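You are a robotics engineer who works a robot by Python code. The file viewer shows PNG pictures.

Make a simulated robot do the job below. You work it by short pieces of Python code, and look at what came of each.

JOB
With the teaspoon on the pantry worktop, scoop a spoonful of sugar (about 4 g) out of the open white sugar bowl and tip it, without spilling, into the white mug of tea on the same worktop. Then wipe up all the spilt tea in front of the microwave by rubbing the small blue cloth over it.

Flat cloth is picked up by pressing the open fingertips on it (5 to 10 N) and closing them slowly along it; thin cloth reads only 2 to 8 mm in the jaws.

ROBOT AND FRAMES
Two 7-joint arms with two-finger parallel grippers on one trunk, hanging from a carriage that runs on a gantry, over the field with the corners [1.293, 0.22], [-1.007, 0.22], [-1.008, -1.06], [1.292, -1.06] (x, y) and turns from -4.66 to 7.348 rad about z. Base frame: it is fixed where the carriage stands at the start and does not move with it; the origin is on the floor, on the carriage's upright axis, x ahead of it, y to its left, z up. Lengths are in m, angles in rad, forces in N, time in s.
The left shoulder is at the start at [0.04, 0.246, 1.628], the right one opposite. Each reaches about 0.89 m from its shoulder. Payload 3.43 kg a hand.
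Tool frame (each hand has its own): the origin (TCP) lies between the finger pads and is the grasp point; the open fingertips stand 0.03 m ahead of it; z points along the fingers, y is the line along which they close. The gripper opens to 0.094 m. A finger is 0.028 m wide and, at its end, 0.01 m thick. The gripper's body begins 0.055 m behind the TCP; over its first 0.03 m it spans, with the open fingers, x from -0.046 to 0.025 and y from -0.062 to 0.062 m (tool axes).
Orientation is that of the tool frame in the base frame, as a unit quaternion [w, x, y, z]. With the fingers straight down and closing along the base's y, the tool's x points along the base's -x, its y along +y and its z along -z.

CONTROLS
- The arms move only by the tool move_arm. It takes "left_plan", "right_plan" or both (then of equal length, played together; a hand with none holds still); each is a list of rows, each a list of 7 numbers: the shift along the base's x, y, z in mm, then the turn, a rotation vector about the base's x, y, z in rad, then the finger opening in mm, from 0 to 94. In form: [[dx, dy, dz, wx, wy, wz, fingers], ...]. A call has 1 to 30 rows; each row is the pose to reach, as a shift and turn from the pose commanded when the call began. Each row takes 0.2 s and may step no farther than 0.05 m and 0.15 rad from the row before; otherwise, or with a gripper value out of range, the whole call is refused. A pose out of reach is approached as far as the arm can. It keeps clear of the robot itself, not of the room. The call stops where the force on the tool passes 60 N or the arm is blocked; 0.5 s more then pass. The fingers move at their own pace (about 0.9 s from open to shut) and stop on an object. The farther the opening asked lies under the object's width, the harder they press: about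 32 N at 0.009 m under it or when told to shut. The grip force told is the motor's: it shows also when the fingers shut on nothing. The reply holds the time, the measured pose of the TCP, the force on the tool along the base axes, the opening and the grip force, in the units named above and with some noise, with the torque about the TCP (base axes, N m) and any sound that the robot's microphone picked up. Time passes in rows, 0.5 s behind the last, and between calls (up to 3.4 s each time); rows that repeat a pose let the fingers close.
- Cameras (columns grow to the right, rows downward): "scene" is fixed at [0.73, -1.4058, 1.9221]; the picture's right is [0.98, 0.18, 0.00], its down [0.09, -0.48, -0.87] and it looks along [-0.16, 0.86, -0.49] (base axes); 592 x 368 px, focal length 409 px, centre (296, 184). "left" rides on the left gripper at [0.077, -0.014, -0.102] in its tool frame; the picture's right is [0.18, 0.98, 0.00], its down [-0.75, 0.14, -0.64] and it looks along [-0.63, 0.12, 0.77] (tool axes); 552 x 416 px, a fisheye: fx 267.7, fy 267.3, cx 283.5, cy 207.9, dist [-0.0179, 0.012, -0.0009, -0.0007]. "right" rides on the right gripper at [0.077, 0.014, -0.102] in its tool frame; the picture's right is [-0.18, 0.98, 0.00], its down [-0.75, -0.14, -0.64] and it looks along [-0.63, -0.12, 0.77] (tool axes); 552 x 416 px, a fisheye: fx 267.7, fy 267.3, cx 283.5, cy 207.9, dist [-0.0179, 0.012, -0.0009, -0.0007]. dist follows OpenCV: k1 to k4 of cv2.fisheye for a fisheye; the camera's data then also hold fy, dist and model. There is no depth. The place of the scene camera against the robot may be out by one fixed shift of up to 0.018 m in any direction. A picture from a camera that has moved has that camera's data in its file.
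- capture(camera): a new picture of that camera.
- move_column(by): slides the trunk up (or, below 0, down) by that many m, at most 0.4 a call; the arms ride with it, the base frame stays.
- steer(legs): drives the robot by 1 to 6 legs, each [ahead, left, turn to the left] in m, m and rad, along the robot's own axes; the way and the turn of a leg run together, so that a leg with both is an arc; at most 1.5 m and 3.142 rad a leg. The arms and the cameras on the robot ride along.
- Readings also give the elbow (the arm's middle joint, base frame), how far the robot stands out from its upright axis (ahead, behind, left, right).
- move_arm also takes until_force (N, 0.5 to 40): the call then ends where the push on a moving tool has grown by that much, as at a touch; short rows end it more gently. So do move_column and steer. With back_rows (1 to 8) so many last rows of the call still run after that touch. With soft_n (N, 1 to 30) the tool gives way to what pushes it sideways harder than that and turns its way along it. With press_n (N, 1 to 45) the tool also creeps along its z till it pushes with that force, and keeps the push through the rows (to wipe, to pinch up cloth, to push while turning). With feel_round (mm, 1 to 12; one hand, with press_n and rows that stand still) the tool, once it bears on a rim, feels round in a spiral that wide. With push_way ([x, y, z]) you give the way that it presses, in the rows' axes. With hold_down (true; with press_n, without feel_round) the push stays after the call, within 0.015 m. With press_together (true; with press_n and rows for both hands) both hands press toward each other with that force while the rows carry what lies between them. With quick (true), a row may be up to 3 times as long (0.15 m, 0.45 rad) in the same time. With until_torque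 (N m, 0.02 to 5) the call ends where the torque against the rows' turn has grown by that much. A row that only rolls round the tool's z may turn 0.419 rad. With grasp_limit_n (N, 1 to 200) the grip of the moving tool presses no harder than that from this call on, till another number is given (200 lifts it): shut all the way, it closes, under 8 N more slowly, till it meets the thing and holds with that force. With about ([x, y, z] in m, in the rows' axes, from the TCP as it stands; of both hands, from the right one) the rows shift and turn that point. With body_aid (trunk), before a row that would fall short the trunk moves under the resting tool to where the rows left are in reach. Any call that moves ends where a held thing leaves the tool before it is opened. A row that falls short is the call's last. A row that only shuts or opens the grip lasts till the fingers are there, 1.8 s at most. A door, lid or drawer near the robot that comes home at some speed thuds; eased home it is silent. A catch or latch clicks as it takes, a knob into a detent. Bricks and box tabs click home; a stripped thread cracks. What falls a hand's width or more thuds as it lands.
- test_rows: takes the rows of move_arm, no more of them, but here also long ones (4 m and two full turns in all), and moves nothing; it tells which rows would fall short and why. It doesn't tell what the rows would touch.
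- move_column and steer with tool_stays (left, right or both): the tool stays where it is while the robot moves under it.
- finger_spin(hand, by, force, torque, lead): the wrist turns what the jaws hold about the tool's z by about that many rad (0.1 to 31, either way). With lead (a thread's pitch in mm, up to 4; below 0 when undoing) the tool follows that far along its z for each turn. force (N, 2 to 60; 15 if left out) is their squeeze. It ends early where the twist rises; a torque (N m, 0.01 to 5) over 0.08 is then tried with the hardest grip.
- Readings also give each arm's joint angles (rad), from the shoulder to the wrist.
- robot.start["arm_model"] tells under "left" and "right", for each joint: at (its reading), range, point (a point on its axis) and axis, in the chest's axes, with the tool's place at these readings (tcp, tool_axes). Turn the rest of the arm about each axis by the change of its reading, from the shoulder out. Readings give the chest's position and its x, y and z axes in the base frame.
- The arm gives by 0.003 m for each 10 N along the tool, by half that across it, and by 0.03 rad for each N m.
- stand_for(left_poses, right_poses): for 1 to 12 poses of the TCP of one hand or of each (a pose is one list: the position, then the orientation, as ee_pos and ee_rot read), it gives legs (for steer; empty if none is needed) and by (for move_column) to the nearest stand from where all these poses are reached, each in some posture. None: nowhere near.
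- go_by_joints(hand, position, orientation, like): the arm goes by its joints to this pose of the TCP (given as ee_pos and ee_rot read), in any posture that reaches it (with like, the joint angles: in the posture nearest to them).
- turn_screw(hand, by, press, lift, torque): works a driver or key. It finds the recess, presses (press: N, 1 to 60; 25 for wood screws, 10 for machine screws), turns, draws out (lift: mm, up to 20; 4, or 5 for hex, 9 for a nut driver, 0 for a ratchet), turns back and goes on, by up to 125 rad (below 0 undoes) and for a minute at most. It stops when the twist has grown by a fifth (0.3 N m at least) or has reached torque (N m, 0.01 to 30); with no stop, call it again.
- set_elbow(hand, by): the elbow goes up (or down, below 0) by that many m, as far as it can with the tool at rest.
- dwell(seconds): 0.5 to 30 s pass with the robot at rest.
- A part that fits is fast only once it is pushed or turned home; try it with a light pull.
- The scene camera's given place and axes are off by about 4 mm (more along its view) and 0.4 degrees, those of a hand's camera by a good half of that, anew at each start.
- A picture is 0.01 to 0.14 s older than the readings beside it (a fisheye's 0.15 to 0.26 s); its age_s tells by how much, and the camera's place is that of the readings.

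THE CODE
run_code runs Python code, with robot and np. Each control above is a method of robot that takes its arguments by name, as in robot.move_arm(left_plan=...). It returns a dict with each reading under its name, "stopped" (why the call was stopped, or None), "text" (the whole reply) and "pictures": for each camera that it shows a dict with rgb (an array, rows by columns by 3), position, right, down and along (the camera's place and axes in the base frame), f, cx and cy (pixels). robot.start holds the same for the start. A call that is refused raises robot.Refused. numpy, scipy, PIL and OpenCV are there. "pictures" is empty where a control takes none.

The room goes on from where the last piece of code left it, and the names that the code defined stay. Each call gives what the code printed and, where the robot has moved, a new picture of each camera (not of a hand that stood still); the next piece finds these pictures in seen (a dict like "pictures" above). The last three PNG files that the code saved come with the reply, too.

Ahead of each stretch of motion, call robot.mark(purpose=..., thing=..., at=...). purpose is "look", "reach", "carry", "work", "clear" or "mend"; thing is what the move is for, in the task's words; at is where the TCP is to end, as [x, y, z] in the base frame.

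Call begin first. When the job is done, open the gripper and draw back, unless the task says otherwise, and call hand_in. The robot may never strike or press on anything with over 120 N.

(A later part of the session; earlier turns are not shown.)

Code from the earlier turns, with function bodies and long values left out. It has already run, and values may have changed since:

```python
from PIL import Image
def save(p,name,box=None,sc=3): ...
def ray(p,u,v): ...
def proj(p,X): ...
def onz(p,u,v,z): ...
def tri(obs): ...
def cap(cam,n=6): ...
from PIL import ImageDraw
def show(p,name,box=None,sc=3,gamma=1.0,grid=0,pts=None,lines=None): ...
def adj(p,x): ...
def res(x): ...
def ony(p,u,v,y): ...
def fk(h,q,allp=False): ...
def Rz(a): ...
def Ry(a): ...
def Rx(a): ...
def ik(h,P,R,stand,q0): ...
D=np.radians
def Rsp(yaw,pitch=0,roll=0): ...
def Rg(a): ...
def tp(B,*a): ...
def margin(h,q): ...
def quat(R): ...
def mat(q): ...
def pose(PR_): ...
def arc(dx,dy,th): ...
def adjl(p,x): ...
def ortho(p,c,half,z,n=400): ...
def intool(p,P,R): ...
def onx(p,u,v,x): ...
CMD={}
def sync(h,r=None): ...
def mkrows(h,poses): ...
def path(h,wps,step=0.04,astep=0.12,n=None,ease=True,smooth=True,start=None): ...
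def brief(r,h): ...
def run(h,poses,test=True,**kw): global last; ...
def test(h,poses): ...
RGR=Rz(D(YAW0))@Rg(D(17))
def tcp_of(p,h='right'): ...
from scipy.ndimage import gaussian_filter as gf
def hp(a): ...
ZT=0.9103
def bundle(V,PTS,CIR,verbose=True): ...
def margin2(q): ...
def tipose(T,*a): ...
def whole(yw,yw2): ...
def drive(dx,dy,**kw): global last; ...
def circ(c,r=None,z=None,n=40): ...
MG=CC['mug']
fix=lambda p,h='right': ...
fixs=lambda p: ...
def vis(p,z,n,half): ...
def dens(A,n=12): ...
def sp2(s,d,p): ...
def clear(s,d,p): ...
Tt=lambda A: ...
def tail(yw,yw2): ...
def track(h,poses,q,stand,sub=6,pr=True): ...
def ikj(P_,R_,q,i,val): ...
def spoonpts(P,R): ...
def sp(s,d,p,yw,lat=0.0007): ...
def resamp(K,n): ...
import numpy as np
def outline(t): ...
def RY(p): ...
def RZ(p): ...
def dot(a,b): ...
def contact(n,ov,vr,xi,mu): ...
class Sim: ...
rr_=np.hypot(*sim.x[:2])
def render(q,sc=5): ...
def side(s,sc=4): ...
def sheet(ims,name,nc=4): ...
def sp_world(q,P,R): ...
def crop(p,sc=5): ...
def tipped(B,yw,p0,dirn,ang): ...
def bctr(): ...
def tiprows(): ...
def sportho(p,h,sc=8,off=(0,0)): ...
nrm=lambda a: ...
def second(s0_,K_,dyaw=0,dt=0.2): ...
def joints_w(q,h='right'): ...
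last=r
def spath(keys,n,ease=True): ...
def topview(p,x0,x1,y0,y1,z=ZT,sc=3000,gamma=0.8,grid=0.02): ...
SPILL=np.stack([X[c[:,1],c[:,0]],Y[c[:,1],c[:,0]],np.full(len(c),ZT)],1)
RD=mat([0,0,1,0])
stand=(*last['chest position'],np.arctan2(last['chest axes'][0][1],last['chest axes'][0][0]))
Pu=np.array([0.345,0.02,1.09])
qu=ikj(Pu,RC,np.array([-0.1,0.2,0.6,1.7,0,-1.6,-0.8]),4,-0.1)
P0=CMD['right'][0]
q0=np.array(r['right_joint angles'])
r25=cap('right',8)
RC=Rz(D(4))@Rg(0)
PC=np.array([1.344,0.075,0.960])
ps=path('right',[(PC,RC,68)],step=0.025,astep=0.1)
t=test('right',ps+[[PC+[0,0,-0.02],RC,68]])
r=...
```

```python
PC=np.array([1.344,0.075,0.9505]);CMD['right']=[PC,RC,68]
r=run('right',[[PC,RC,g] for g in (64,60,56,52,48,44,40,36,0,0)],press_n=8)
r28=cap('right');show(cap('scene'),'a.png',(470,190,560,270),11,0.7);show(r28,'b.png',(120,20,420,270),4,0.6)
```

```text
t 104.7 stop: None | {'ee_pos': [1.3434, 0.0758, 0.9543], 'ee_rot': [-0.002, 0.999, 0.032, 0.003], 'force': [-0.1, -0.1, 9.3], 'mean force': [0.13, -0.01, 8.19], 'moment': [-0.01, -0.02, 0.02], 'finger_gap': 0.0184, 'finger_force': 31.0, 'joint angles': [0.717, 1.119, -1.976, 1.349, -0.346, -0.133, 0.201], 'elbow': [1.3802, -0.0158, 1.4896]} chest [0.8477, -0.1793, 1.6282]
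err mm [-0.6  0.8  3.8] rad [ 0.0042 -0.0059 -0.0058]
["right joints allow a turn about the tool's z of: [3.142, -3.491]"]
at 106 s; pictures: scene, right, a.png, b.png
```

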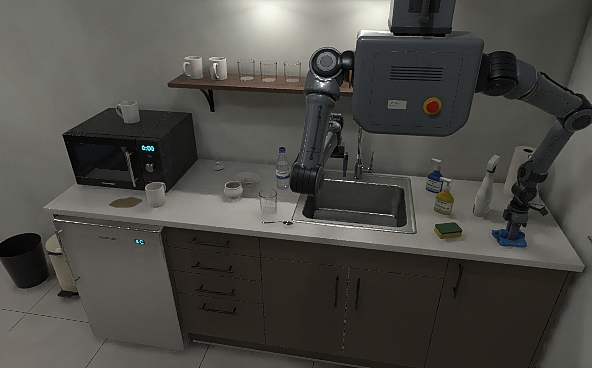

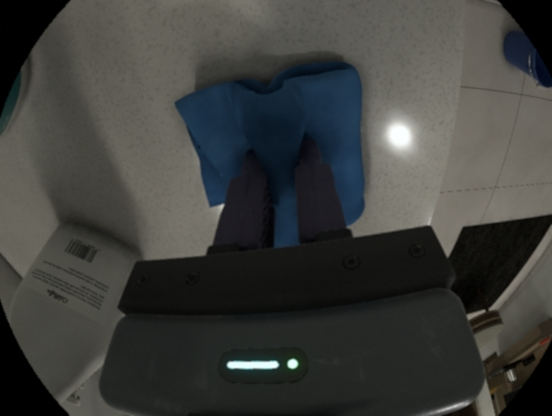

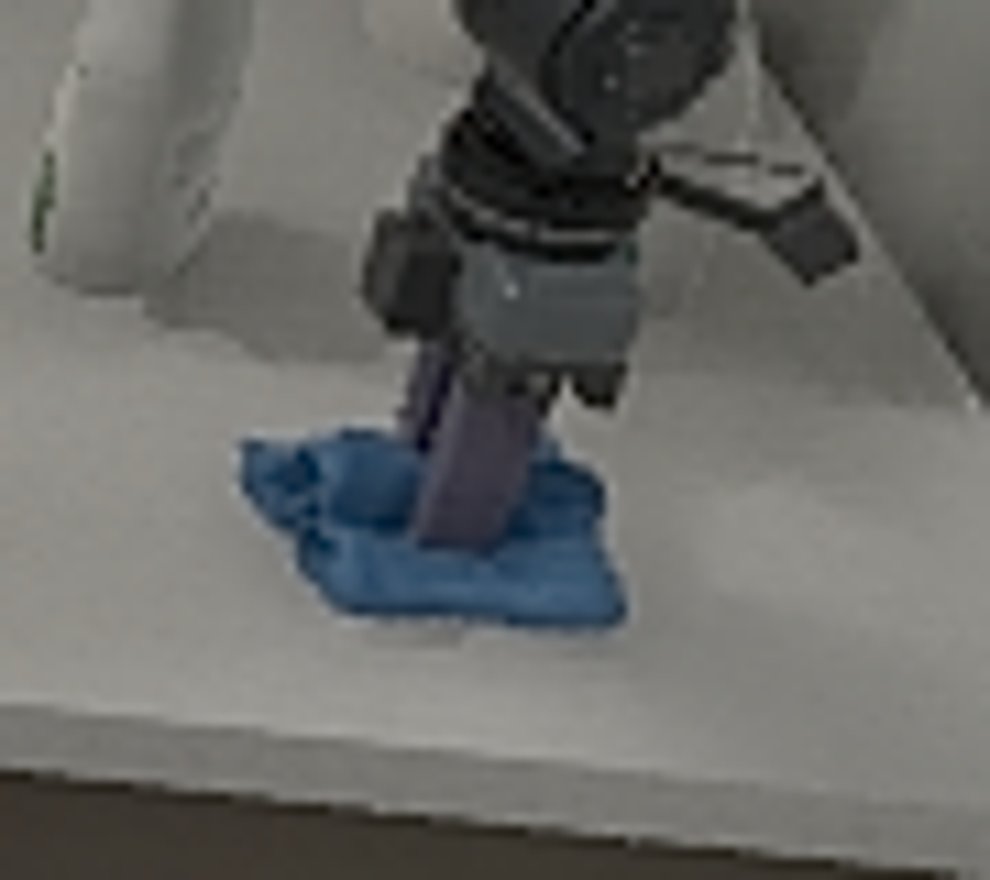

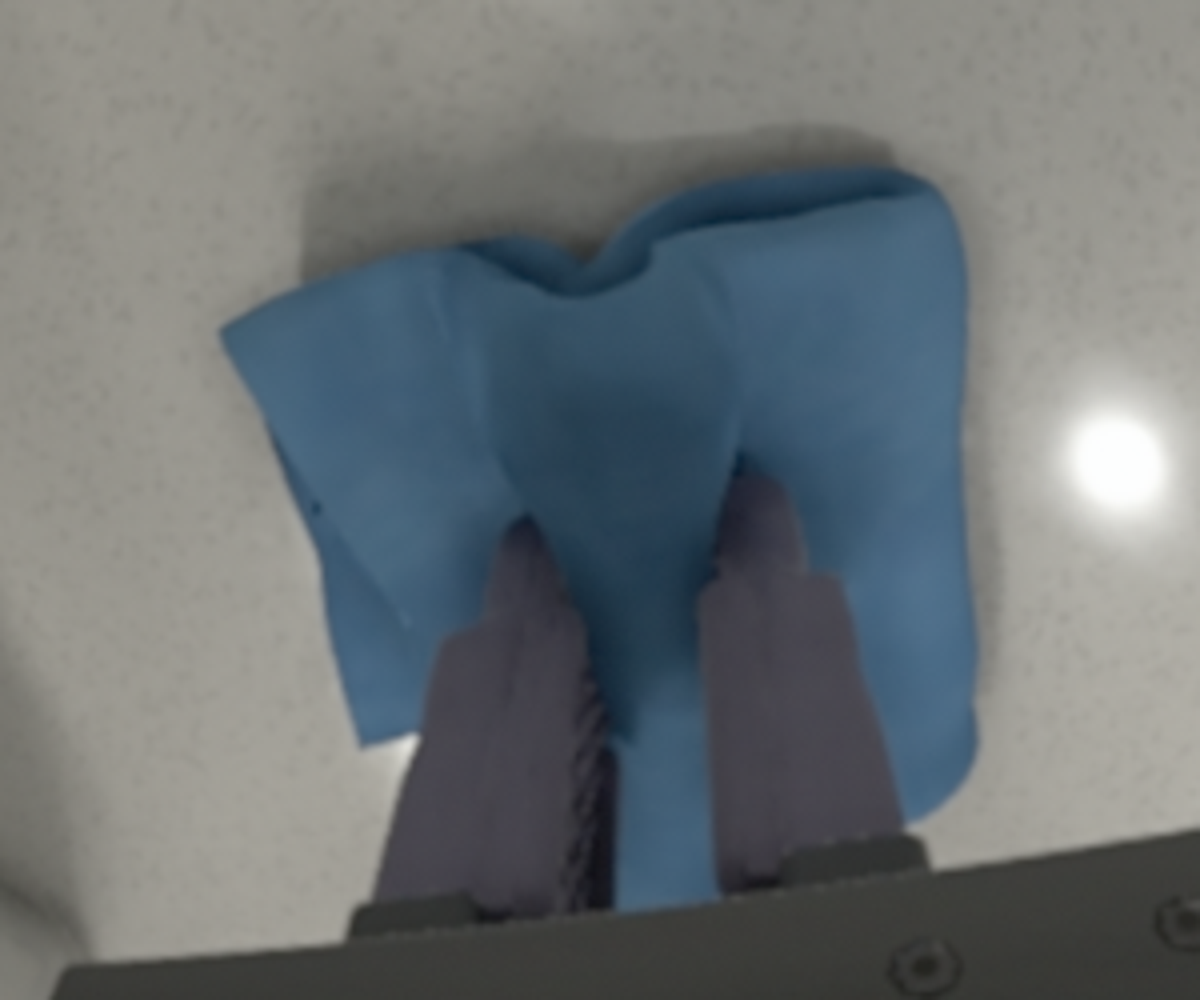

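```python
CLOTH_P=PC.copy();CLOTH_R=RC.copy();CLOTH_STAND=list(last['chest position'])
CMD['right']=[PC+[0,0,0.0007],RC,0]
robot.mark(purpose='carry',thing='small blue cloth to the spilt tea',at=[-0.42,0.06,0.955])
r=run('right',path('right',[(PC+[-0.01,-0.01,0.09],RC,0)],n=6))
r29=cap('right');show(cap('scene'),'a.png',(470,180,560,270),11,0.7)
```

```text
t 108.1 stop: None | {'ee_pos': [1.3337, 0.0666, 1.0411], 'ee_rot': [0.0, 0.999, 0.033, 0.001], 'force': [-0.1, 0.3, 0.0], 'moment': [-0.01, 0.01, 0.03], 'finger_gap': 0.0178, 'finger_force': 28.6, 'joint angles': [0.827, 1.367, -1.918, 1.696, -0.501, -0.251, 0.182], 'elbow': [1.4144, -0.0561, 1.5548]} chest [0.8473, -0.1794, 1.6282]
err mm [-0.3  1.6  0.6] rad [ 0.0001 -0.002  -0.0038]
["right joints allow a turn about the tool's z of: [2.793, -3.316]"]
at 108 s; pictures: scene, right, a.png
```

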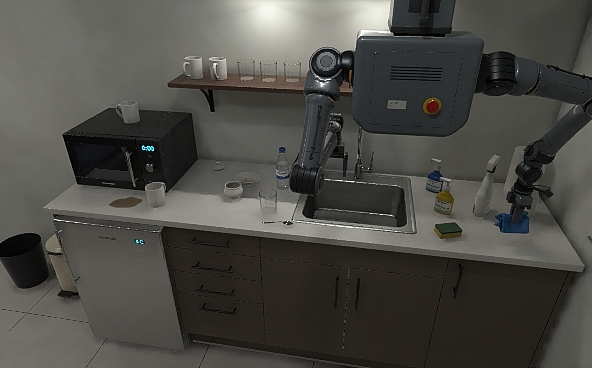

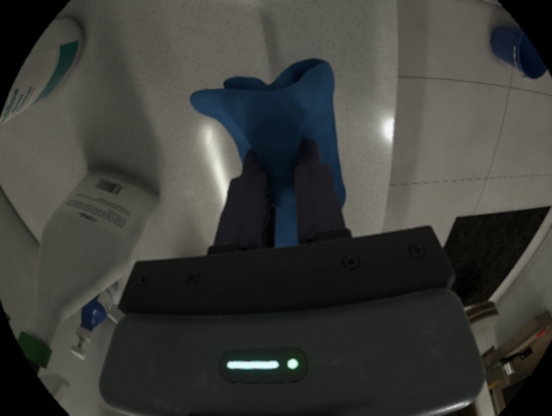

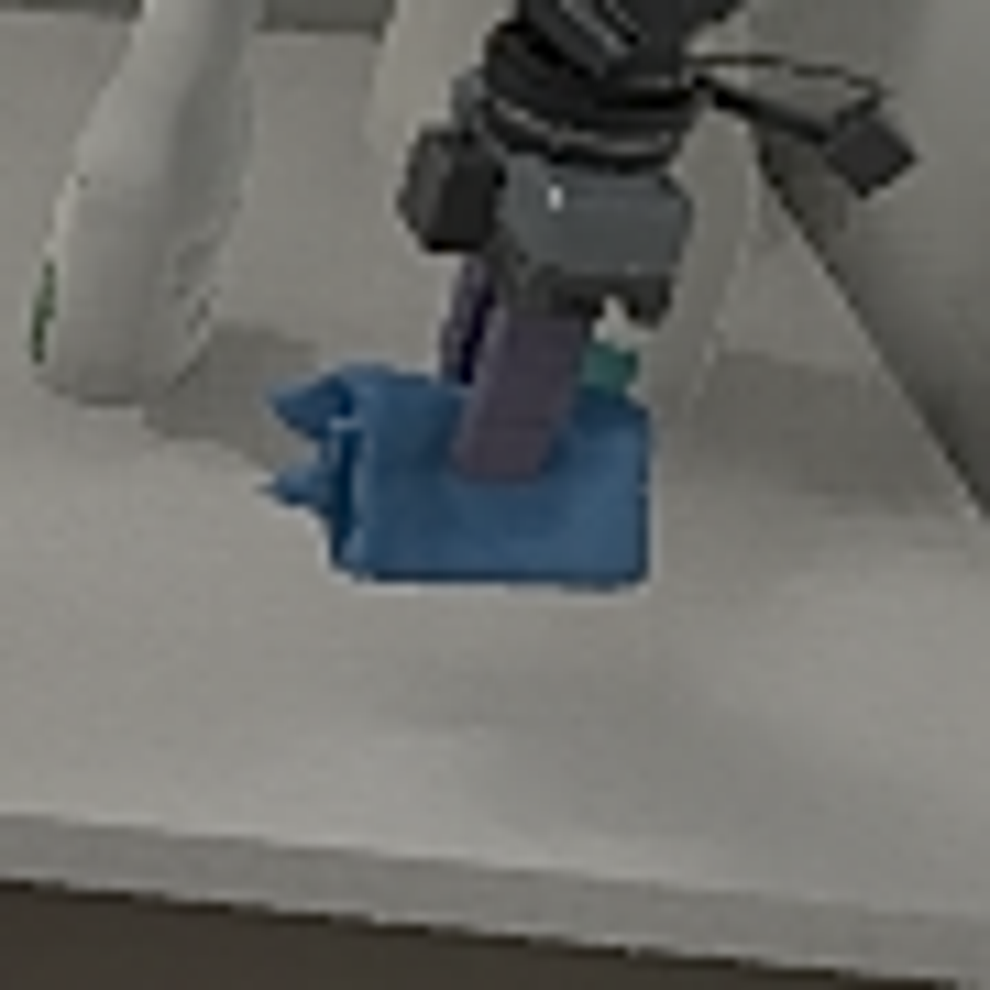

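```python
def RW(lean,yaw=0): return Rz(D(yaw))@Rx(D(lean))@Rz(D(-90))@Rg(0)
print(RW(15))
stand=(*last['chest position'],np.arctan2(last['chest axes'][0][1],last['chest axes'][0][0]));q0=np.array(last['right_joint angles'])
SH2=np.array([-1.50,-0.10,0])
ps=path('right',[(np.array([-0.42,-0.02,1.10])-SH2,RW(12),0)],step=0.035,astep=0.13)
wpts=[(np.array(p)-SH2,RW(l)) for p,l in(((-0.46,0.06,0.955),12),((-0.30,0.06,0.955),12),((-0.30,0.09,0.955),25),((-0.44,0.09,0.955),25),((-0.44,0.02,0.955),5),((-0.30,0.02,0.955),5))]
qs=track('right',[x[:2] for x in ps]+wpts,q0,stand,sub=3)
for q in qs[-6:]: print([p+SH2 for p in joints_w(q)])
t=test('right',ps+[[*x,0] for x in wpts])
```

```text
[[ 0.     -1.      0.    ]
 [-0.9659 -0.      0.2588]
 [-0.2588 -0.     -0.9659]]
[ 0.82  1.37 -1.91  1.71 -0.5  -0.26  0.22] sv 0.1 elbow [ 1.415 -0.055  1.555]
[ 0.82  1.37 -1.9   1.75 -0.5  -0.28  0.33] sv 0.098 elbow [ 1.415 -0.055  1.555]
[ 0.81  1.37 -1.89  1.8  -0.5  -0.32  0.47] sv 0.095 elbow [ 1.415 -0.055  1.554]
[ 0.8   1.36 -1.88  1.84 -0.49 -0.36  0.62] sv 0.091 elbow [ 1.415 -0.054  1.553]
[ 0.8   1.35 -1.87  1.89 -0.49 -0.41  0.76] sv 0.086 elbow [ 1.414 -0.053  1.55 ]
[ 0.79  1.34 -1.85  1.93 -0.48 -0.46  0.91] sv 0.082 elbow [ 1.412 -0.05   1.547]
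[ 0.78  1.33 -1.84  1.97 -0.48 -0.51  1.06] sv 0.077 elbow [ 1.411 -0.047  1.543]
[ 0.77  1.31 -1.83  2.01 -0.48 -0.57  1.21] sv 0.071 elbow [ 1.408 -0.043  1.538]
[ 0.76  1.28 -1.81  2.04 -0.49 -0.63  1.37] sv 0.066 elbow [ 1.405 -0.038  1.531]
[ 0.75  1.25 -1.8   2.07 -0.5  -0.69  1.52] sv 0.06 elbow [ 1.4   -0.032  1.524]
[ 0.74  1.21 -1.78  2.1  -0.52 -0.75  1.69] sv 0.055 elbow [ 1.395 -0.025  1.515]
[ 0.73  1.17 -1.76  2.12 -0.56 -0.82  1.87] sv 0.049 elbow [ 1.388 -0.017  1.504]
[ 0.72  1.12 -1.73  2.14 -0.62 -0.88  2.06] sv 0.044 elbow [ 1.379 -0.008  1.492]
[ 0.71  1.08 -1.7   2.15 -0.68 -0.93  2.2 ] sv 0.04 elbow [ 1.371 -0.001  1.483]
[ 0.7   1.06 -1.69  2.15 -0.71 -0.95  2.28] sv 0.039 elbow [1.367 0.002 1.478]
[ 0.65  0.67 -1.73  1.5  -0.46 -0.73  2.05] sv 0.077 elbow [1.273 0.044 1.399]
[ 0.67  0.95 -1.8   1.47 -0.31 -0.46  1.88] sv 0.094 elbow [1.346 0.01  1.451]
[ 0.62  0.94 -1.84  1.45  0.03 -0.51  1.74] sv 0.091 elbow [1.344 0.002 1.442]
[ 0.61  0.72 -1.79  1.49 -0.04 -0.77  1.8 ] sv 0.073 elbow [1.286 0.028 1.398]
[ 0.56  0.73 -1.61  1.54 -0.6  -0.7   2.05] sv 0.079 elbow [1.29  0.021 1.397]
[ 0.57  0.98 -1.65  1.51 -0.46 -0.46  1.87] sv 0.094 elbow [ 1.352 -0.008  1.446]
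[array([-0.227, -0.056,  1.399]), array([-0.414,  0.032,  1.203]), array([-0.46 ,  0.021,  1.141])]
[array([-0.154, -0.09 ,  1.451]), array([-0.267,  0.016,  1.212]), array([-0.3  ,  0.021,  1.141])]
[array([-0.156, -0.098,  1.442]), array([-0.263, -0.013,  1.192]), array([-0.3  ,  0.01 ,  1.127])]
[array([-0.214, -0.072,  1.398]), array([-0.387, -0.003,  1.183]), array([-0.44 ,  0.01 ,  1.127])]
[array([-0.21 , -0.079,  1.397]), array([-0.396,  0.021,  1.206]), array([-0.44 ,  0.003,  1.144])]
[array([-0.148, -0.108,  1.446]), array([-0.267,  0.008,  1.215]), array([-0.3  ,  0.003,  1.144])]
every row is in reach
at 108 s; pictures: scene
```

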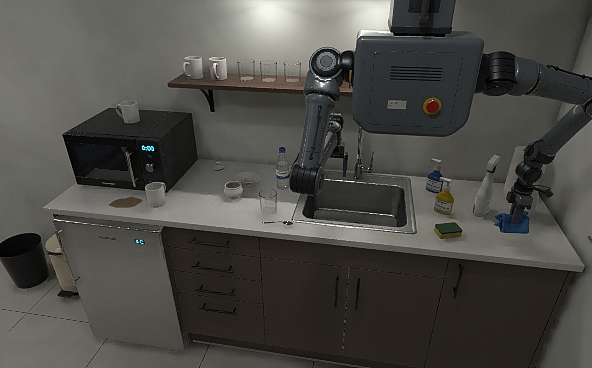

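```python
r=run('right',ps)
if r['stopped'] is None:
    r=drive(-1.49,-0.10)
    r30=cap('right');l30=cap('left');s30=cap('scene')
    show(fix(r30),'a.png',None,2.2,0.7,lines=[SPILL,circ(MG),[(-0.333,0.122,0.965),(-0.333,0.122,1.05),(-0.333,0.122,1.17)]])
    show(fix(l30,'left'),'b.png',(0,60,220,280),5,0.7,lines=[SPILL,circ(MG)])
    print(CMD['right'][0])
```

```text
t 111.6 stop: None | {'ee_pos': [1.0787, 0.0784, 1.1015], 'ee_rot': [-0.075, 0.703, -0.703, -0.075], 'force': [0.1, -0.4, 0.0], 'moment': [-0.06, -0.05, 0.24], 'finger_gap': 0.0171, 'finger_force': 25.7, 'joint angles': [0.717, 1.049, -1.709, 2.147, -0.709, -0.951, 2.288], 'elbow': [1.363, 0.0036, 1.4761]} chest [0.8474, -0.1794, 1.6286]
err mm [-1.3 -1.6  1.5] rad [ 0.0031  0.     -0.    ]
["right joints allow a turn about the tool's z of: [0.873, -5.585]"]
time_s: 119.4
left_ee_pos: [-0.9252, -0.0343, 1.1977]
left_ee_rot: [0.0, 0.711, -0.703, 0.0]
left_force: [-0.6, 0.4, 0.4]
left_moment: [-0.01, -0.06, -0.03]
left_finger_gap: 0.0939
left_finger_force: 0.0
left_joint angles: [-0.623, 0.126, -0.126, 2.431, 0.124, -1.798, 0.054]
left_elbow: [-0.9756, -0.3891, 1.3359]
right_ee_pos: [-0.4557, -0.0033, 1.1004]
right_ee_rot: [0.075, -0.695, 0.712, 0.073]
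right_force: [-0.5, -0.8, -0.2]
right_moment: [-0.01, -0.04, 0.24]
right_finger_gap: 0.0171
right_finger_force: 25.8
right_joint angles: [0.717, 1.049, -1.709, 2.147, -0.709, -0.951, 2.286]
right_elbow: [-0.1697, -0.0847, 1.4787]
trunk travel left (down, up): [-0.782, -0.001]
robot x, y, heading: [-0.6927, -0.2581, 1.585]
stands out: [0.305, 0.202, 0.343, 0.594]
chest position: [-0.6918, -0.2548, 1.6293]
chest axes: [[-0.0105, 0.9999, 0.0001], [-0.9999, -0.0105, 0.0006], [0.0006, -0.0001, 1.0]]
[-0.4527 -0.0014  1.1007]
at 120 s; pictures: scene, right, left, a.png, b.png
```

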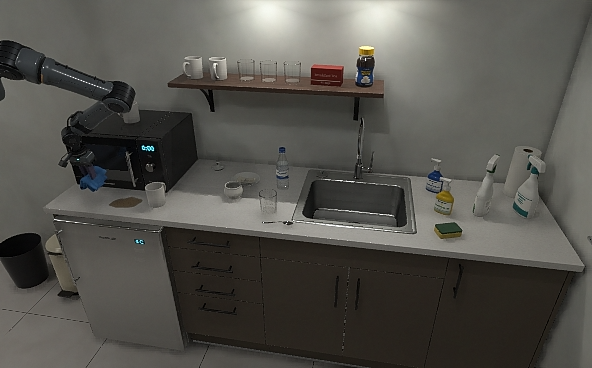

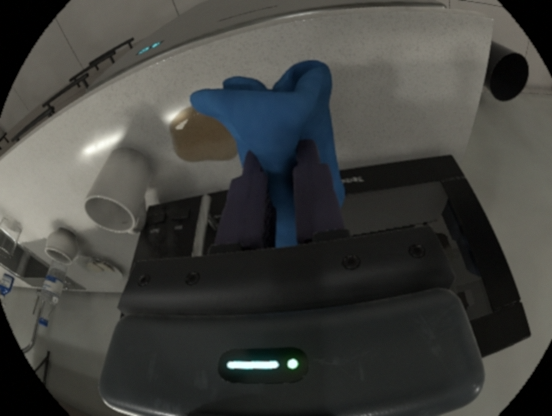

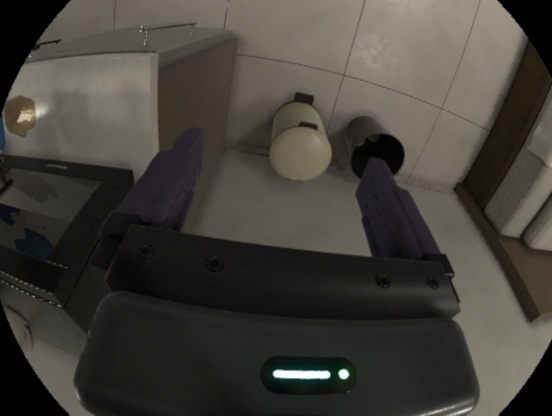

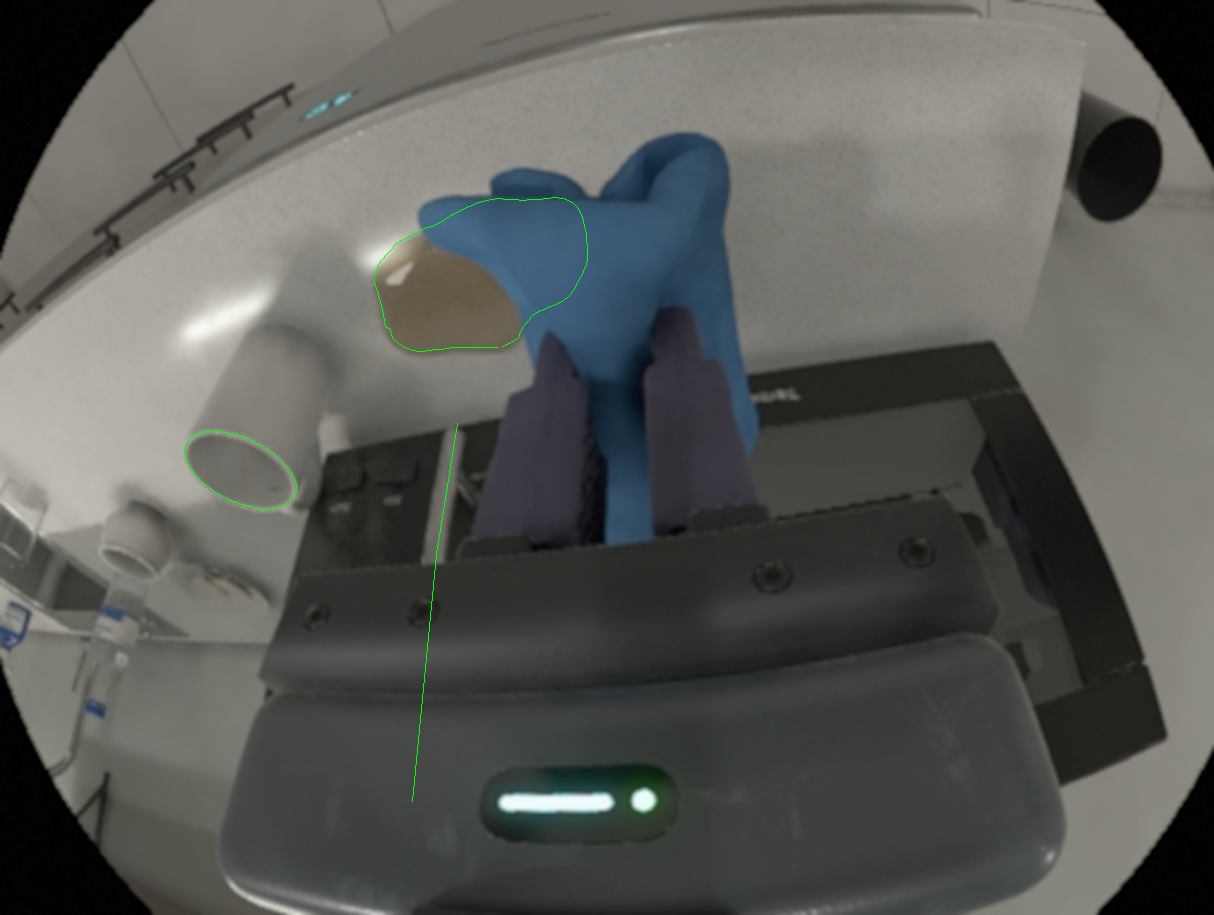

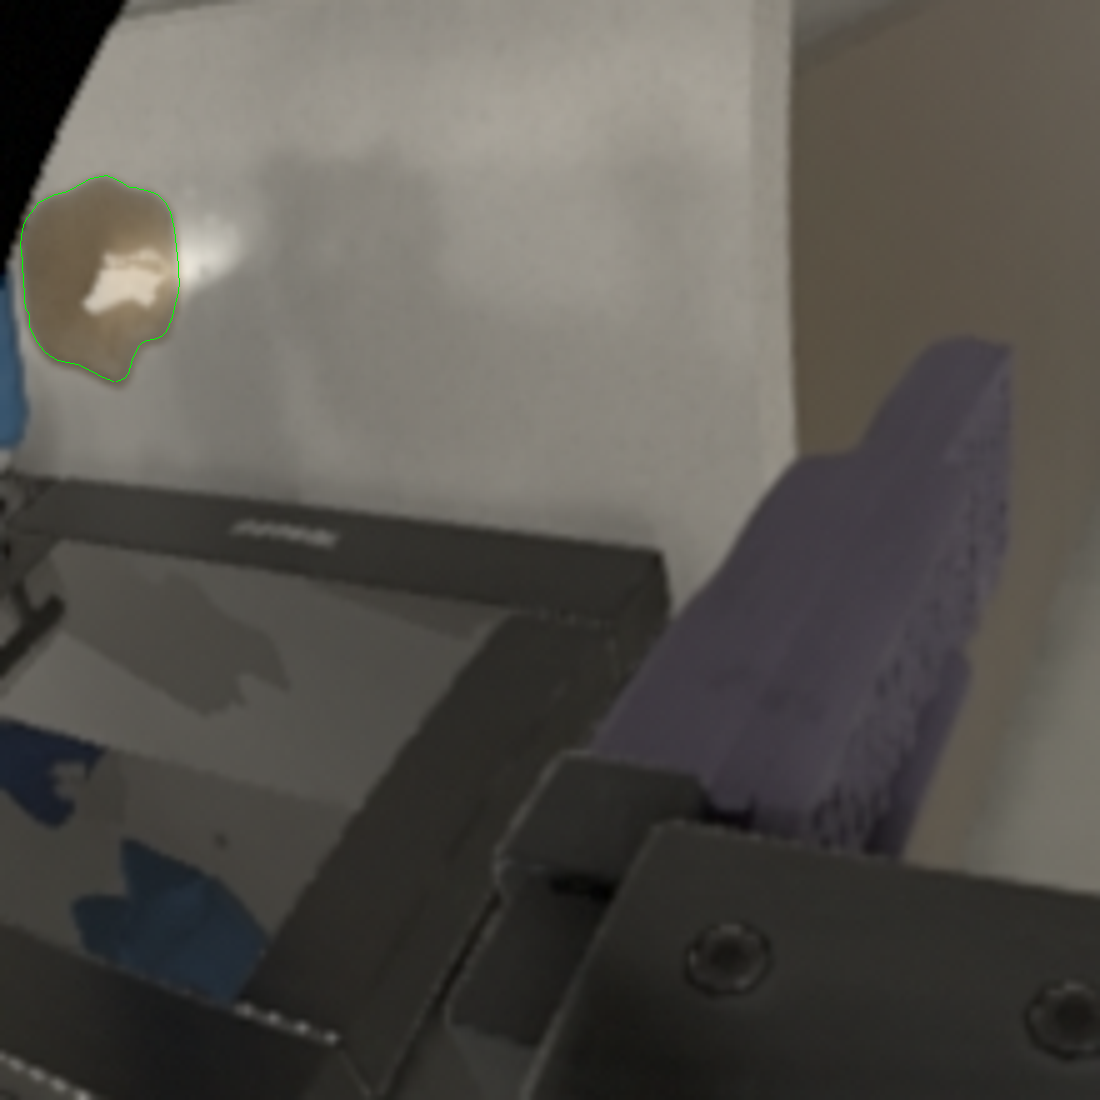

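```python
CMD['right']=[np.array([-0.4542,-0.0023,1.1003]),mat(last['right_ee_rot']),0]
robot.mark(purpose='work',thing='wipe up the spilt tea with the blue cloth',at=[-0.47,0.058,0.955])
ps=path('right',[([-0.335,0.025,1.02],RW(12),0),([-0.312,0.058,0.972],RW(12),0)],step=0.025)
r=run('right',ps)
if r['stopped'] is None:
    r=run('right',[list(CMD['right'])]*9,press_n=7,push_way=[0,0,-1])
r31=cap('right');l31=cap('left');s31=cap('scene')
show(fixs(s31),'a.png',(90,160,180,225),12,0.7,lines=[SPILL])
show(fix(l31,'left'),'b.png',(0,70,90,170),10,0.7,lines=[SPILL])
```

```text
t 122.2 stop: None | {'ee_pos': [-0.3113, 0.0559, 0.9721], 'ee_rot': [0.073, -0.703, 0.704, 0.075], 'force': [0.3, 0.2, -0.2], 'moment': [-0.02, -0.05, 0.21], 'finger_gap': 0.0171, 'finger_force': 25.3, 'joint angles': [0.648, 1.047, -1.777, 1.557, -0.286, -0.456, 1.819], 'elbow': [-0.1696, -0.0965, 1.4706]} chest [-0.6907, -0.2555, 1.6296]
err mm [ 0.7 -2.1  0.1] rad [ 0.0002  0.003  -0.0011]
["right joints allow a turn about the tool's z of: [1.396, -5.061]"]
t 124.3 stop: None | {'ee_pos': [-0.312, 0.0571, 0.9596], 'ee_rot': [0.073, -0.702, 0.705, 0.077], 'force': [-0.9, 0.1, 4.7], 'mean force': [-0.23, 0.07, 1.23], 'moment': [-0.06, -0.05, 0.24], 'finger_gap': 0.0171, 'finger_force': 25.4, 'joint angles': [0.628, 1.016, -1.777, 1.508, -0.267, -0.438, 1.81], 'elbow': [-0.1739, -0.0959, 1.4615]} chest [-0.6906, -0.2554, 1.6297]
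err mm [  0.   -0.9 -12.4] rad [ 0.003   0.0061 -0.0036]
["right joints allow a turn about the tool's z of: [3.491, -5.236]"]
at 124 s; pictures: scene, right, a.png, b.png
```

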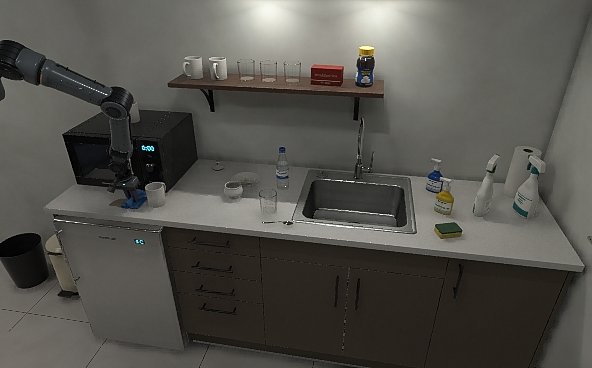

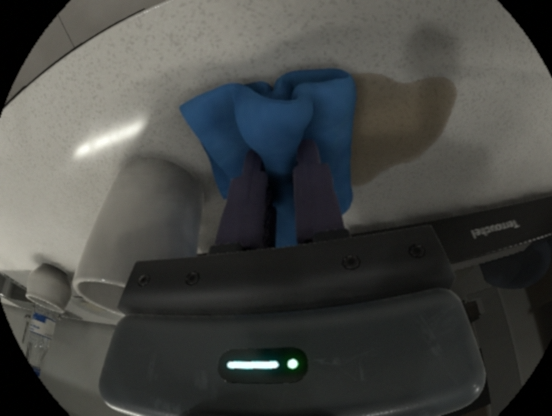

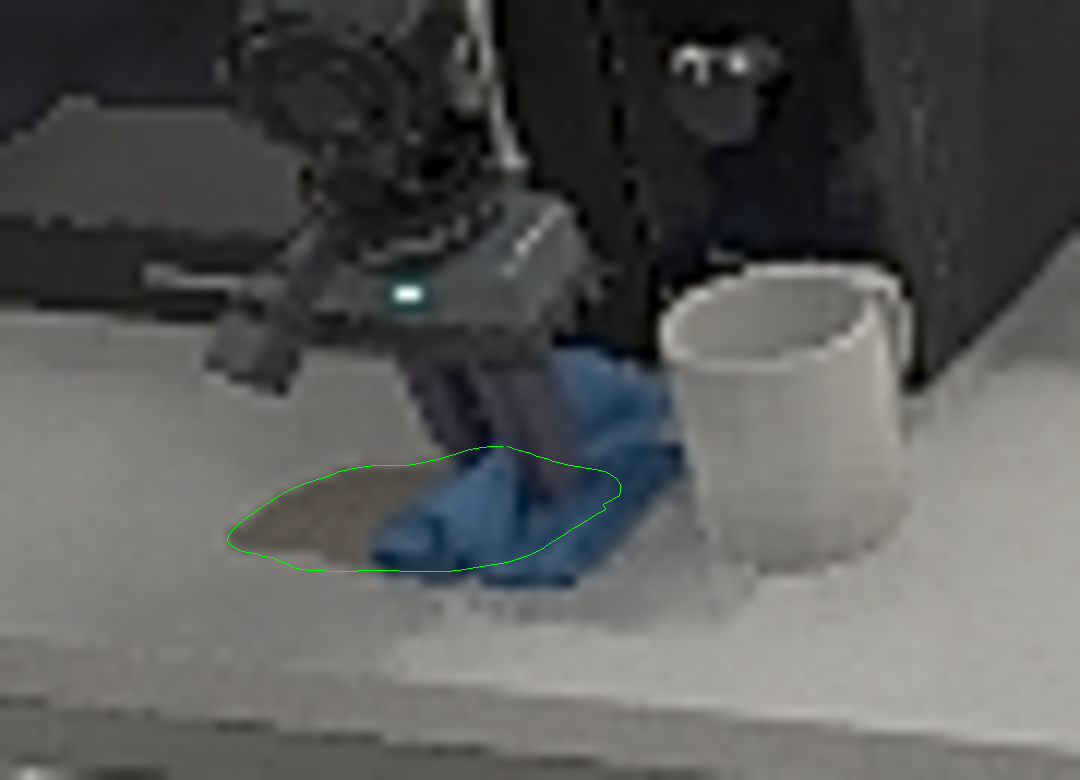

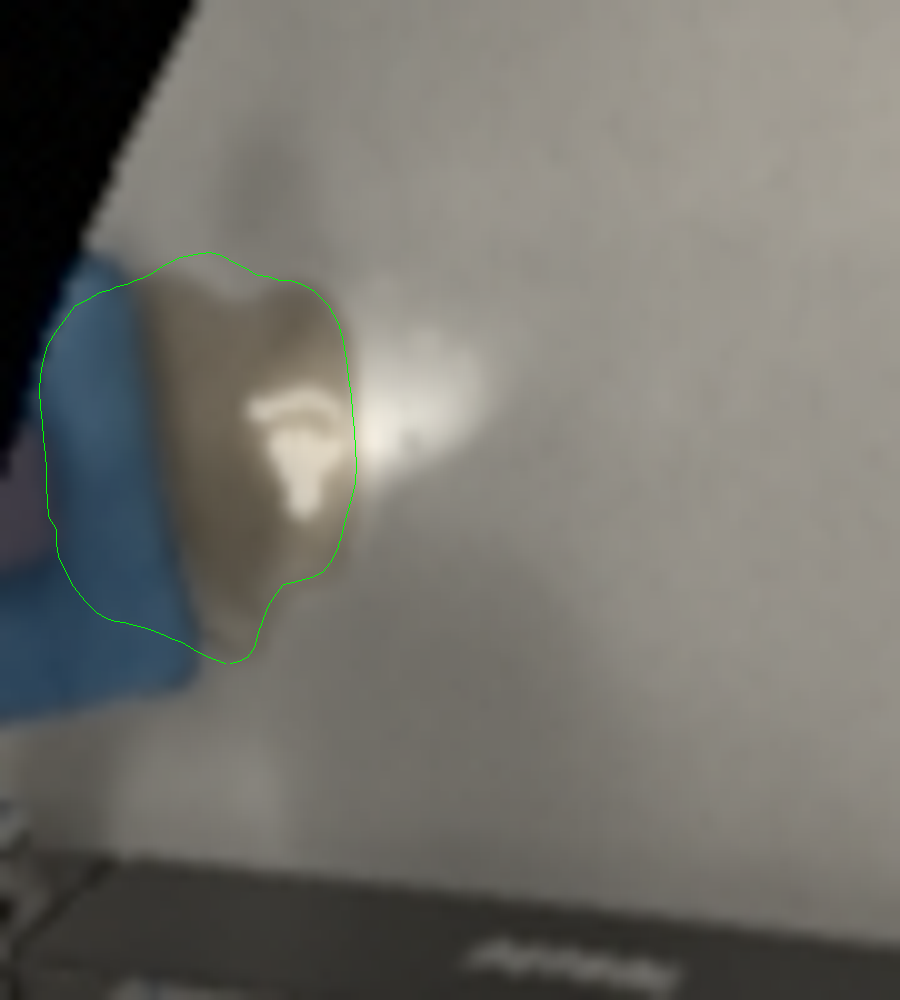

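```python
def resync_z():
    CMD['right'][0]=np.array([CMD['right'][0][0],CMD['right'][0][1],last['right_ee_pos'][2]-0.0003*max(0,last['right_force'][2])])
resync_z();P0=CMD['right'][0]
r=run('right',path('right',[([-0.475,0.052,P0[2]],RW(12),0)],n=20),press_n=7,push_way=[0,0,-1])
def look(n=8):
    global rr_,ll_,ss_
    rr_=fix(cap('right',n));ll_=fix(cap('left',n),'left');ss_=fixs(cap('scene',n))
    ims=[]
    for p in (rr_,ss_):
        im,a,X,Y=topview(p,-0.56,-0.22,-0.05,0.17,sc=2300,grid=0.04);ims.append(im)
        c=gf((a[...,0]-a[...,2])/(a.sum(2)+1),2);ims.append(Image.fromarray(np.clip(128+(c-np.median(c[c>0]))*6000,0,255).astype(np.uint8)).convert('RGB'))
    W,H=ims[0].size;im=Image.new('RGB',(2*W,2*H))
    for k,a in enumerate(ims):
        if k%2: ImageDraw.Draw(a).line([((x+0.56)*2300,(0.17-y)*2300) for x,y,_ in SPILL],fill='green')
        im.paste(a,(W*(k%2),H*(k//2)))
    im.save('a.png')
look()
```

```text
t 128.9 stop: None | {'ee_pos': [-0.4714, 0.0516, 0.9562], 'ee_rot': [0.077, -0.702, 0.705, 0.072], 'force': [4.2, -0.3, 7.5], 'moment': [-0.05, -0.26, 0.15], 'finger_gap': 0.0173, 'finger_force': 26.3, 'joint angles': [0.557, 0.75, -1.669, 1.566, -0.393, -0.763, 1.934], 'elbow': [-0.2382, -0.0704, 1.3978]} chest [-0.6901, -0.255, 1.6281]
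err mm [ 3.6  -0.4  -1.99] rad [ 0.0016 -0.0066 -0.005 ]
["right joints allow a turn about the tool's z of: [3.316, -5.585]"]
at 129 s; pictures: scene, right, a.png
```

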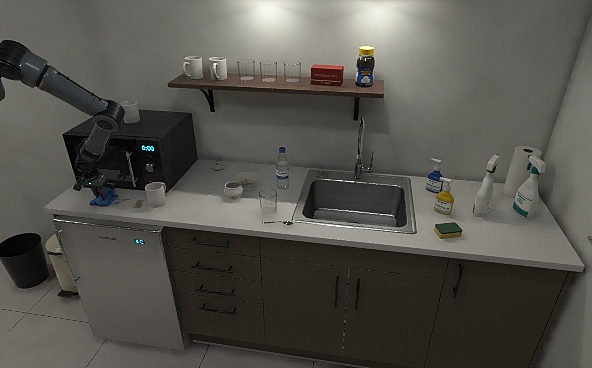

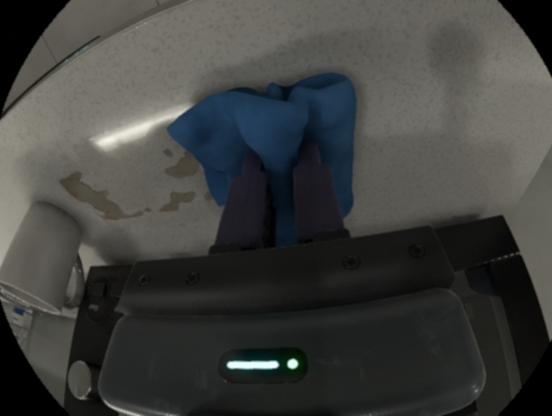

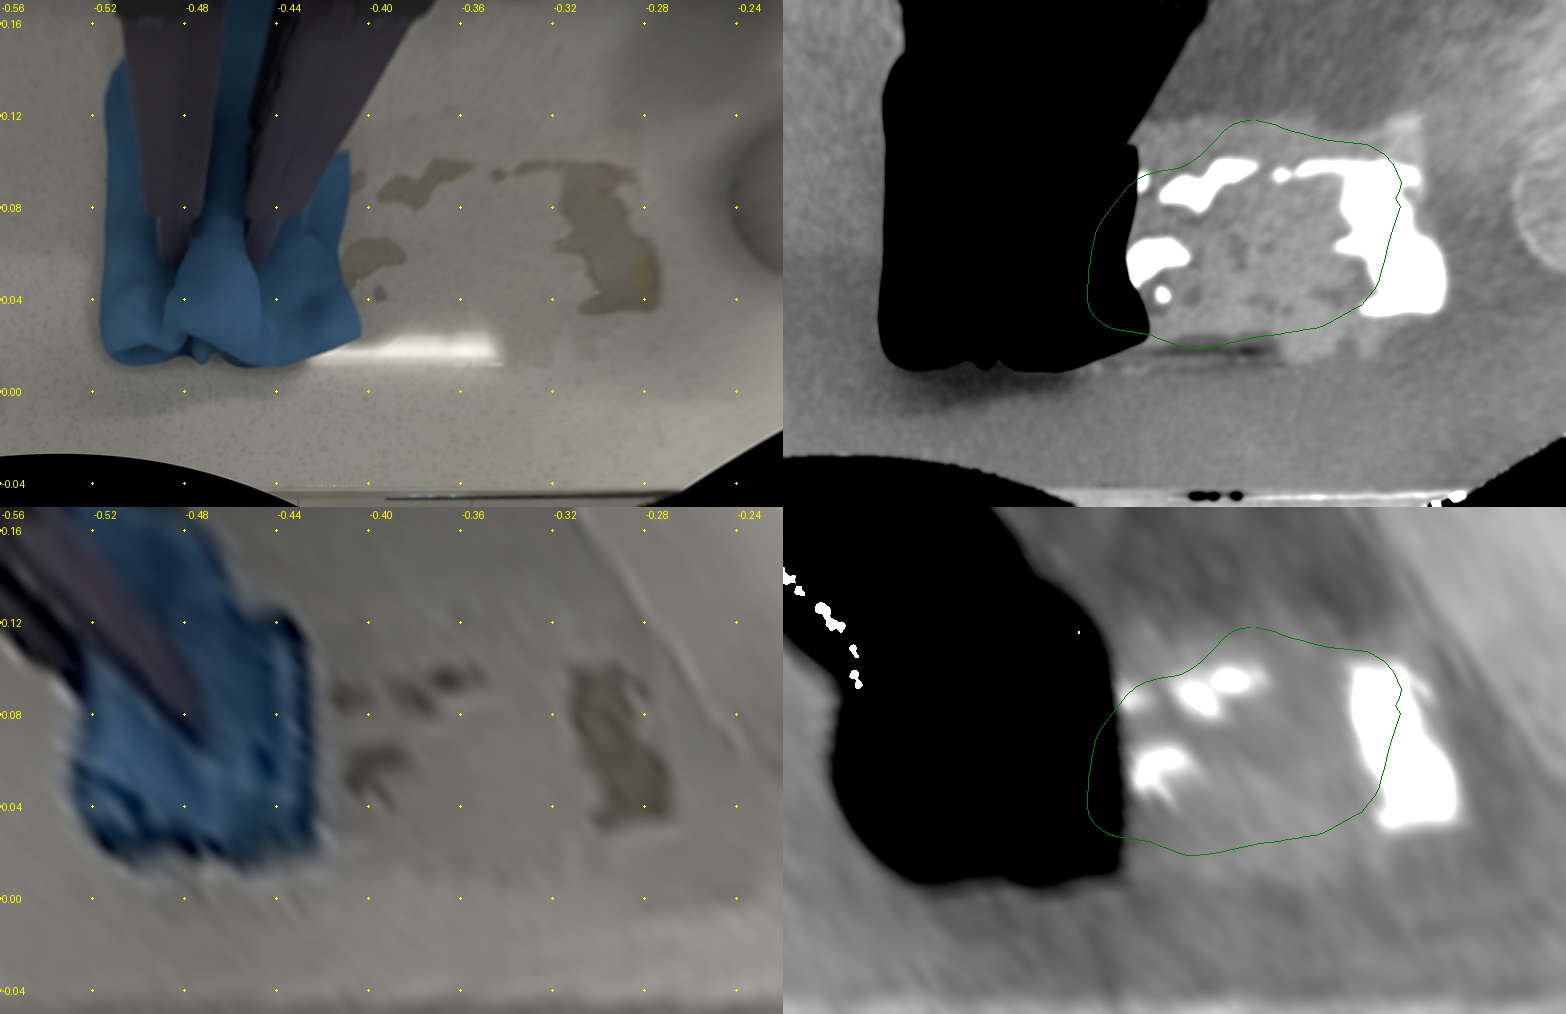

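```python
resync_z();z=CMD['right'][0][2]
r=run('right',path('right',[([-0.41,0.066,z],RW(12),0),([-0.325,0.067,z],RW(12),0),([-0.301,0.060,z],RW(12),0),([-0.292,0.040,z],RW(12),0),([-0.286,0.025,z],RW(12),0)],n=28),press_n=4,push_way=[0,0,-1])
r32=cap('right');s32=cap('scene')
if r['stopped'] is None:
    resync_z();z=CMD['right'][0][2]
    r=run('right',path('right',[([-0.32,0.033,z],RW(12),0),([-0.40,0.042,z],RW(12),0),([-0.495,0.05,z],RW(12),0)],n=24),press_n=4,push_way=[0,0,-1])
look();show(r32,'b.png',(60,40,460,330),3,0.7)
```

```text
t 135.0 stop: None | {'ee_pos': [-0.2872, 0.0259, 0.9587], 'ee_rot': [0.074, -0.701, 0.705, 0.08], 'force': [-0.8, 1.4, 3.4], 'moment': [0.06, -0.04, 0.19], 'finger_gap': 0.017, 'finger_force': 25.0, 'joint angles': [0.471, 1.089, -1.646, 1.527, -0.206, -0.419, 1.707], 'elbow': [-0.159, -0.1304, 1.4647]} chest [-0.6906, -0.255, 1.628]
err mm [-1.2   0.9   4.75] rad [ 0.0088  0.009  -0.0047]
["right joints allow a turn about the tool's z of: [3.491, -5.061]"]
t 140.1 stop: None | {'ee_pos': [-0.4932, 0.0486, 0.9577], 'ee_rot': [0.076, -0.701, 0.705, 0.074], 'force': [3.0, 0.0, 3.4], 'moment': [-0.01, -0.19, 0.17], 'finger_gap': 0.017, 'finger_force': 25.4, 'joint angles': [0.445, 0.723, -1.511, 1.569, -0.407, -0.82, 1.845], 'elbow': [-0.2443, -0.0911, 1.3826]} chest [-0.6904, -0.2551, 1.628]
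err mm [ 1.8  -1.4   0.02] rad [ 0.0031 -0.0022 -0.0059]
["right joints allow a turn about the tool's z of: [3.316, -5.585]"]
at 140 s; pictures: scene, right, a.png, b.png
```

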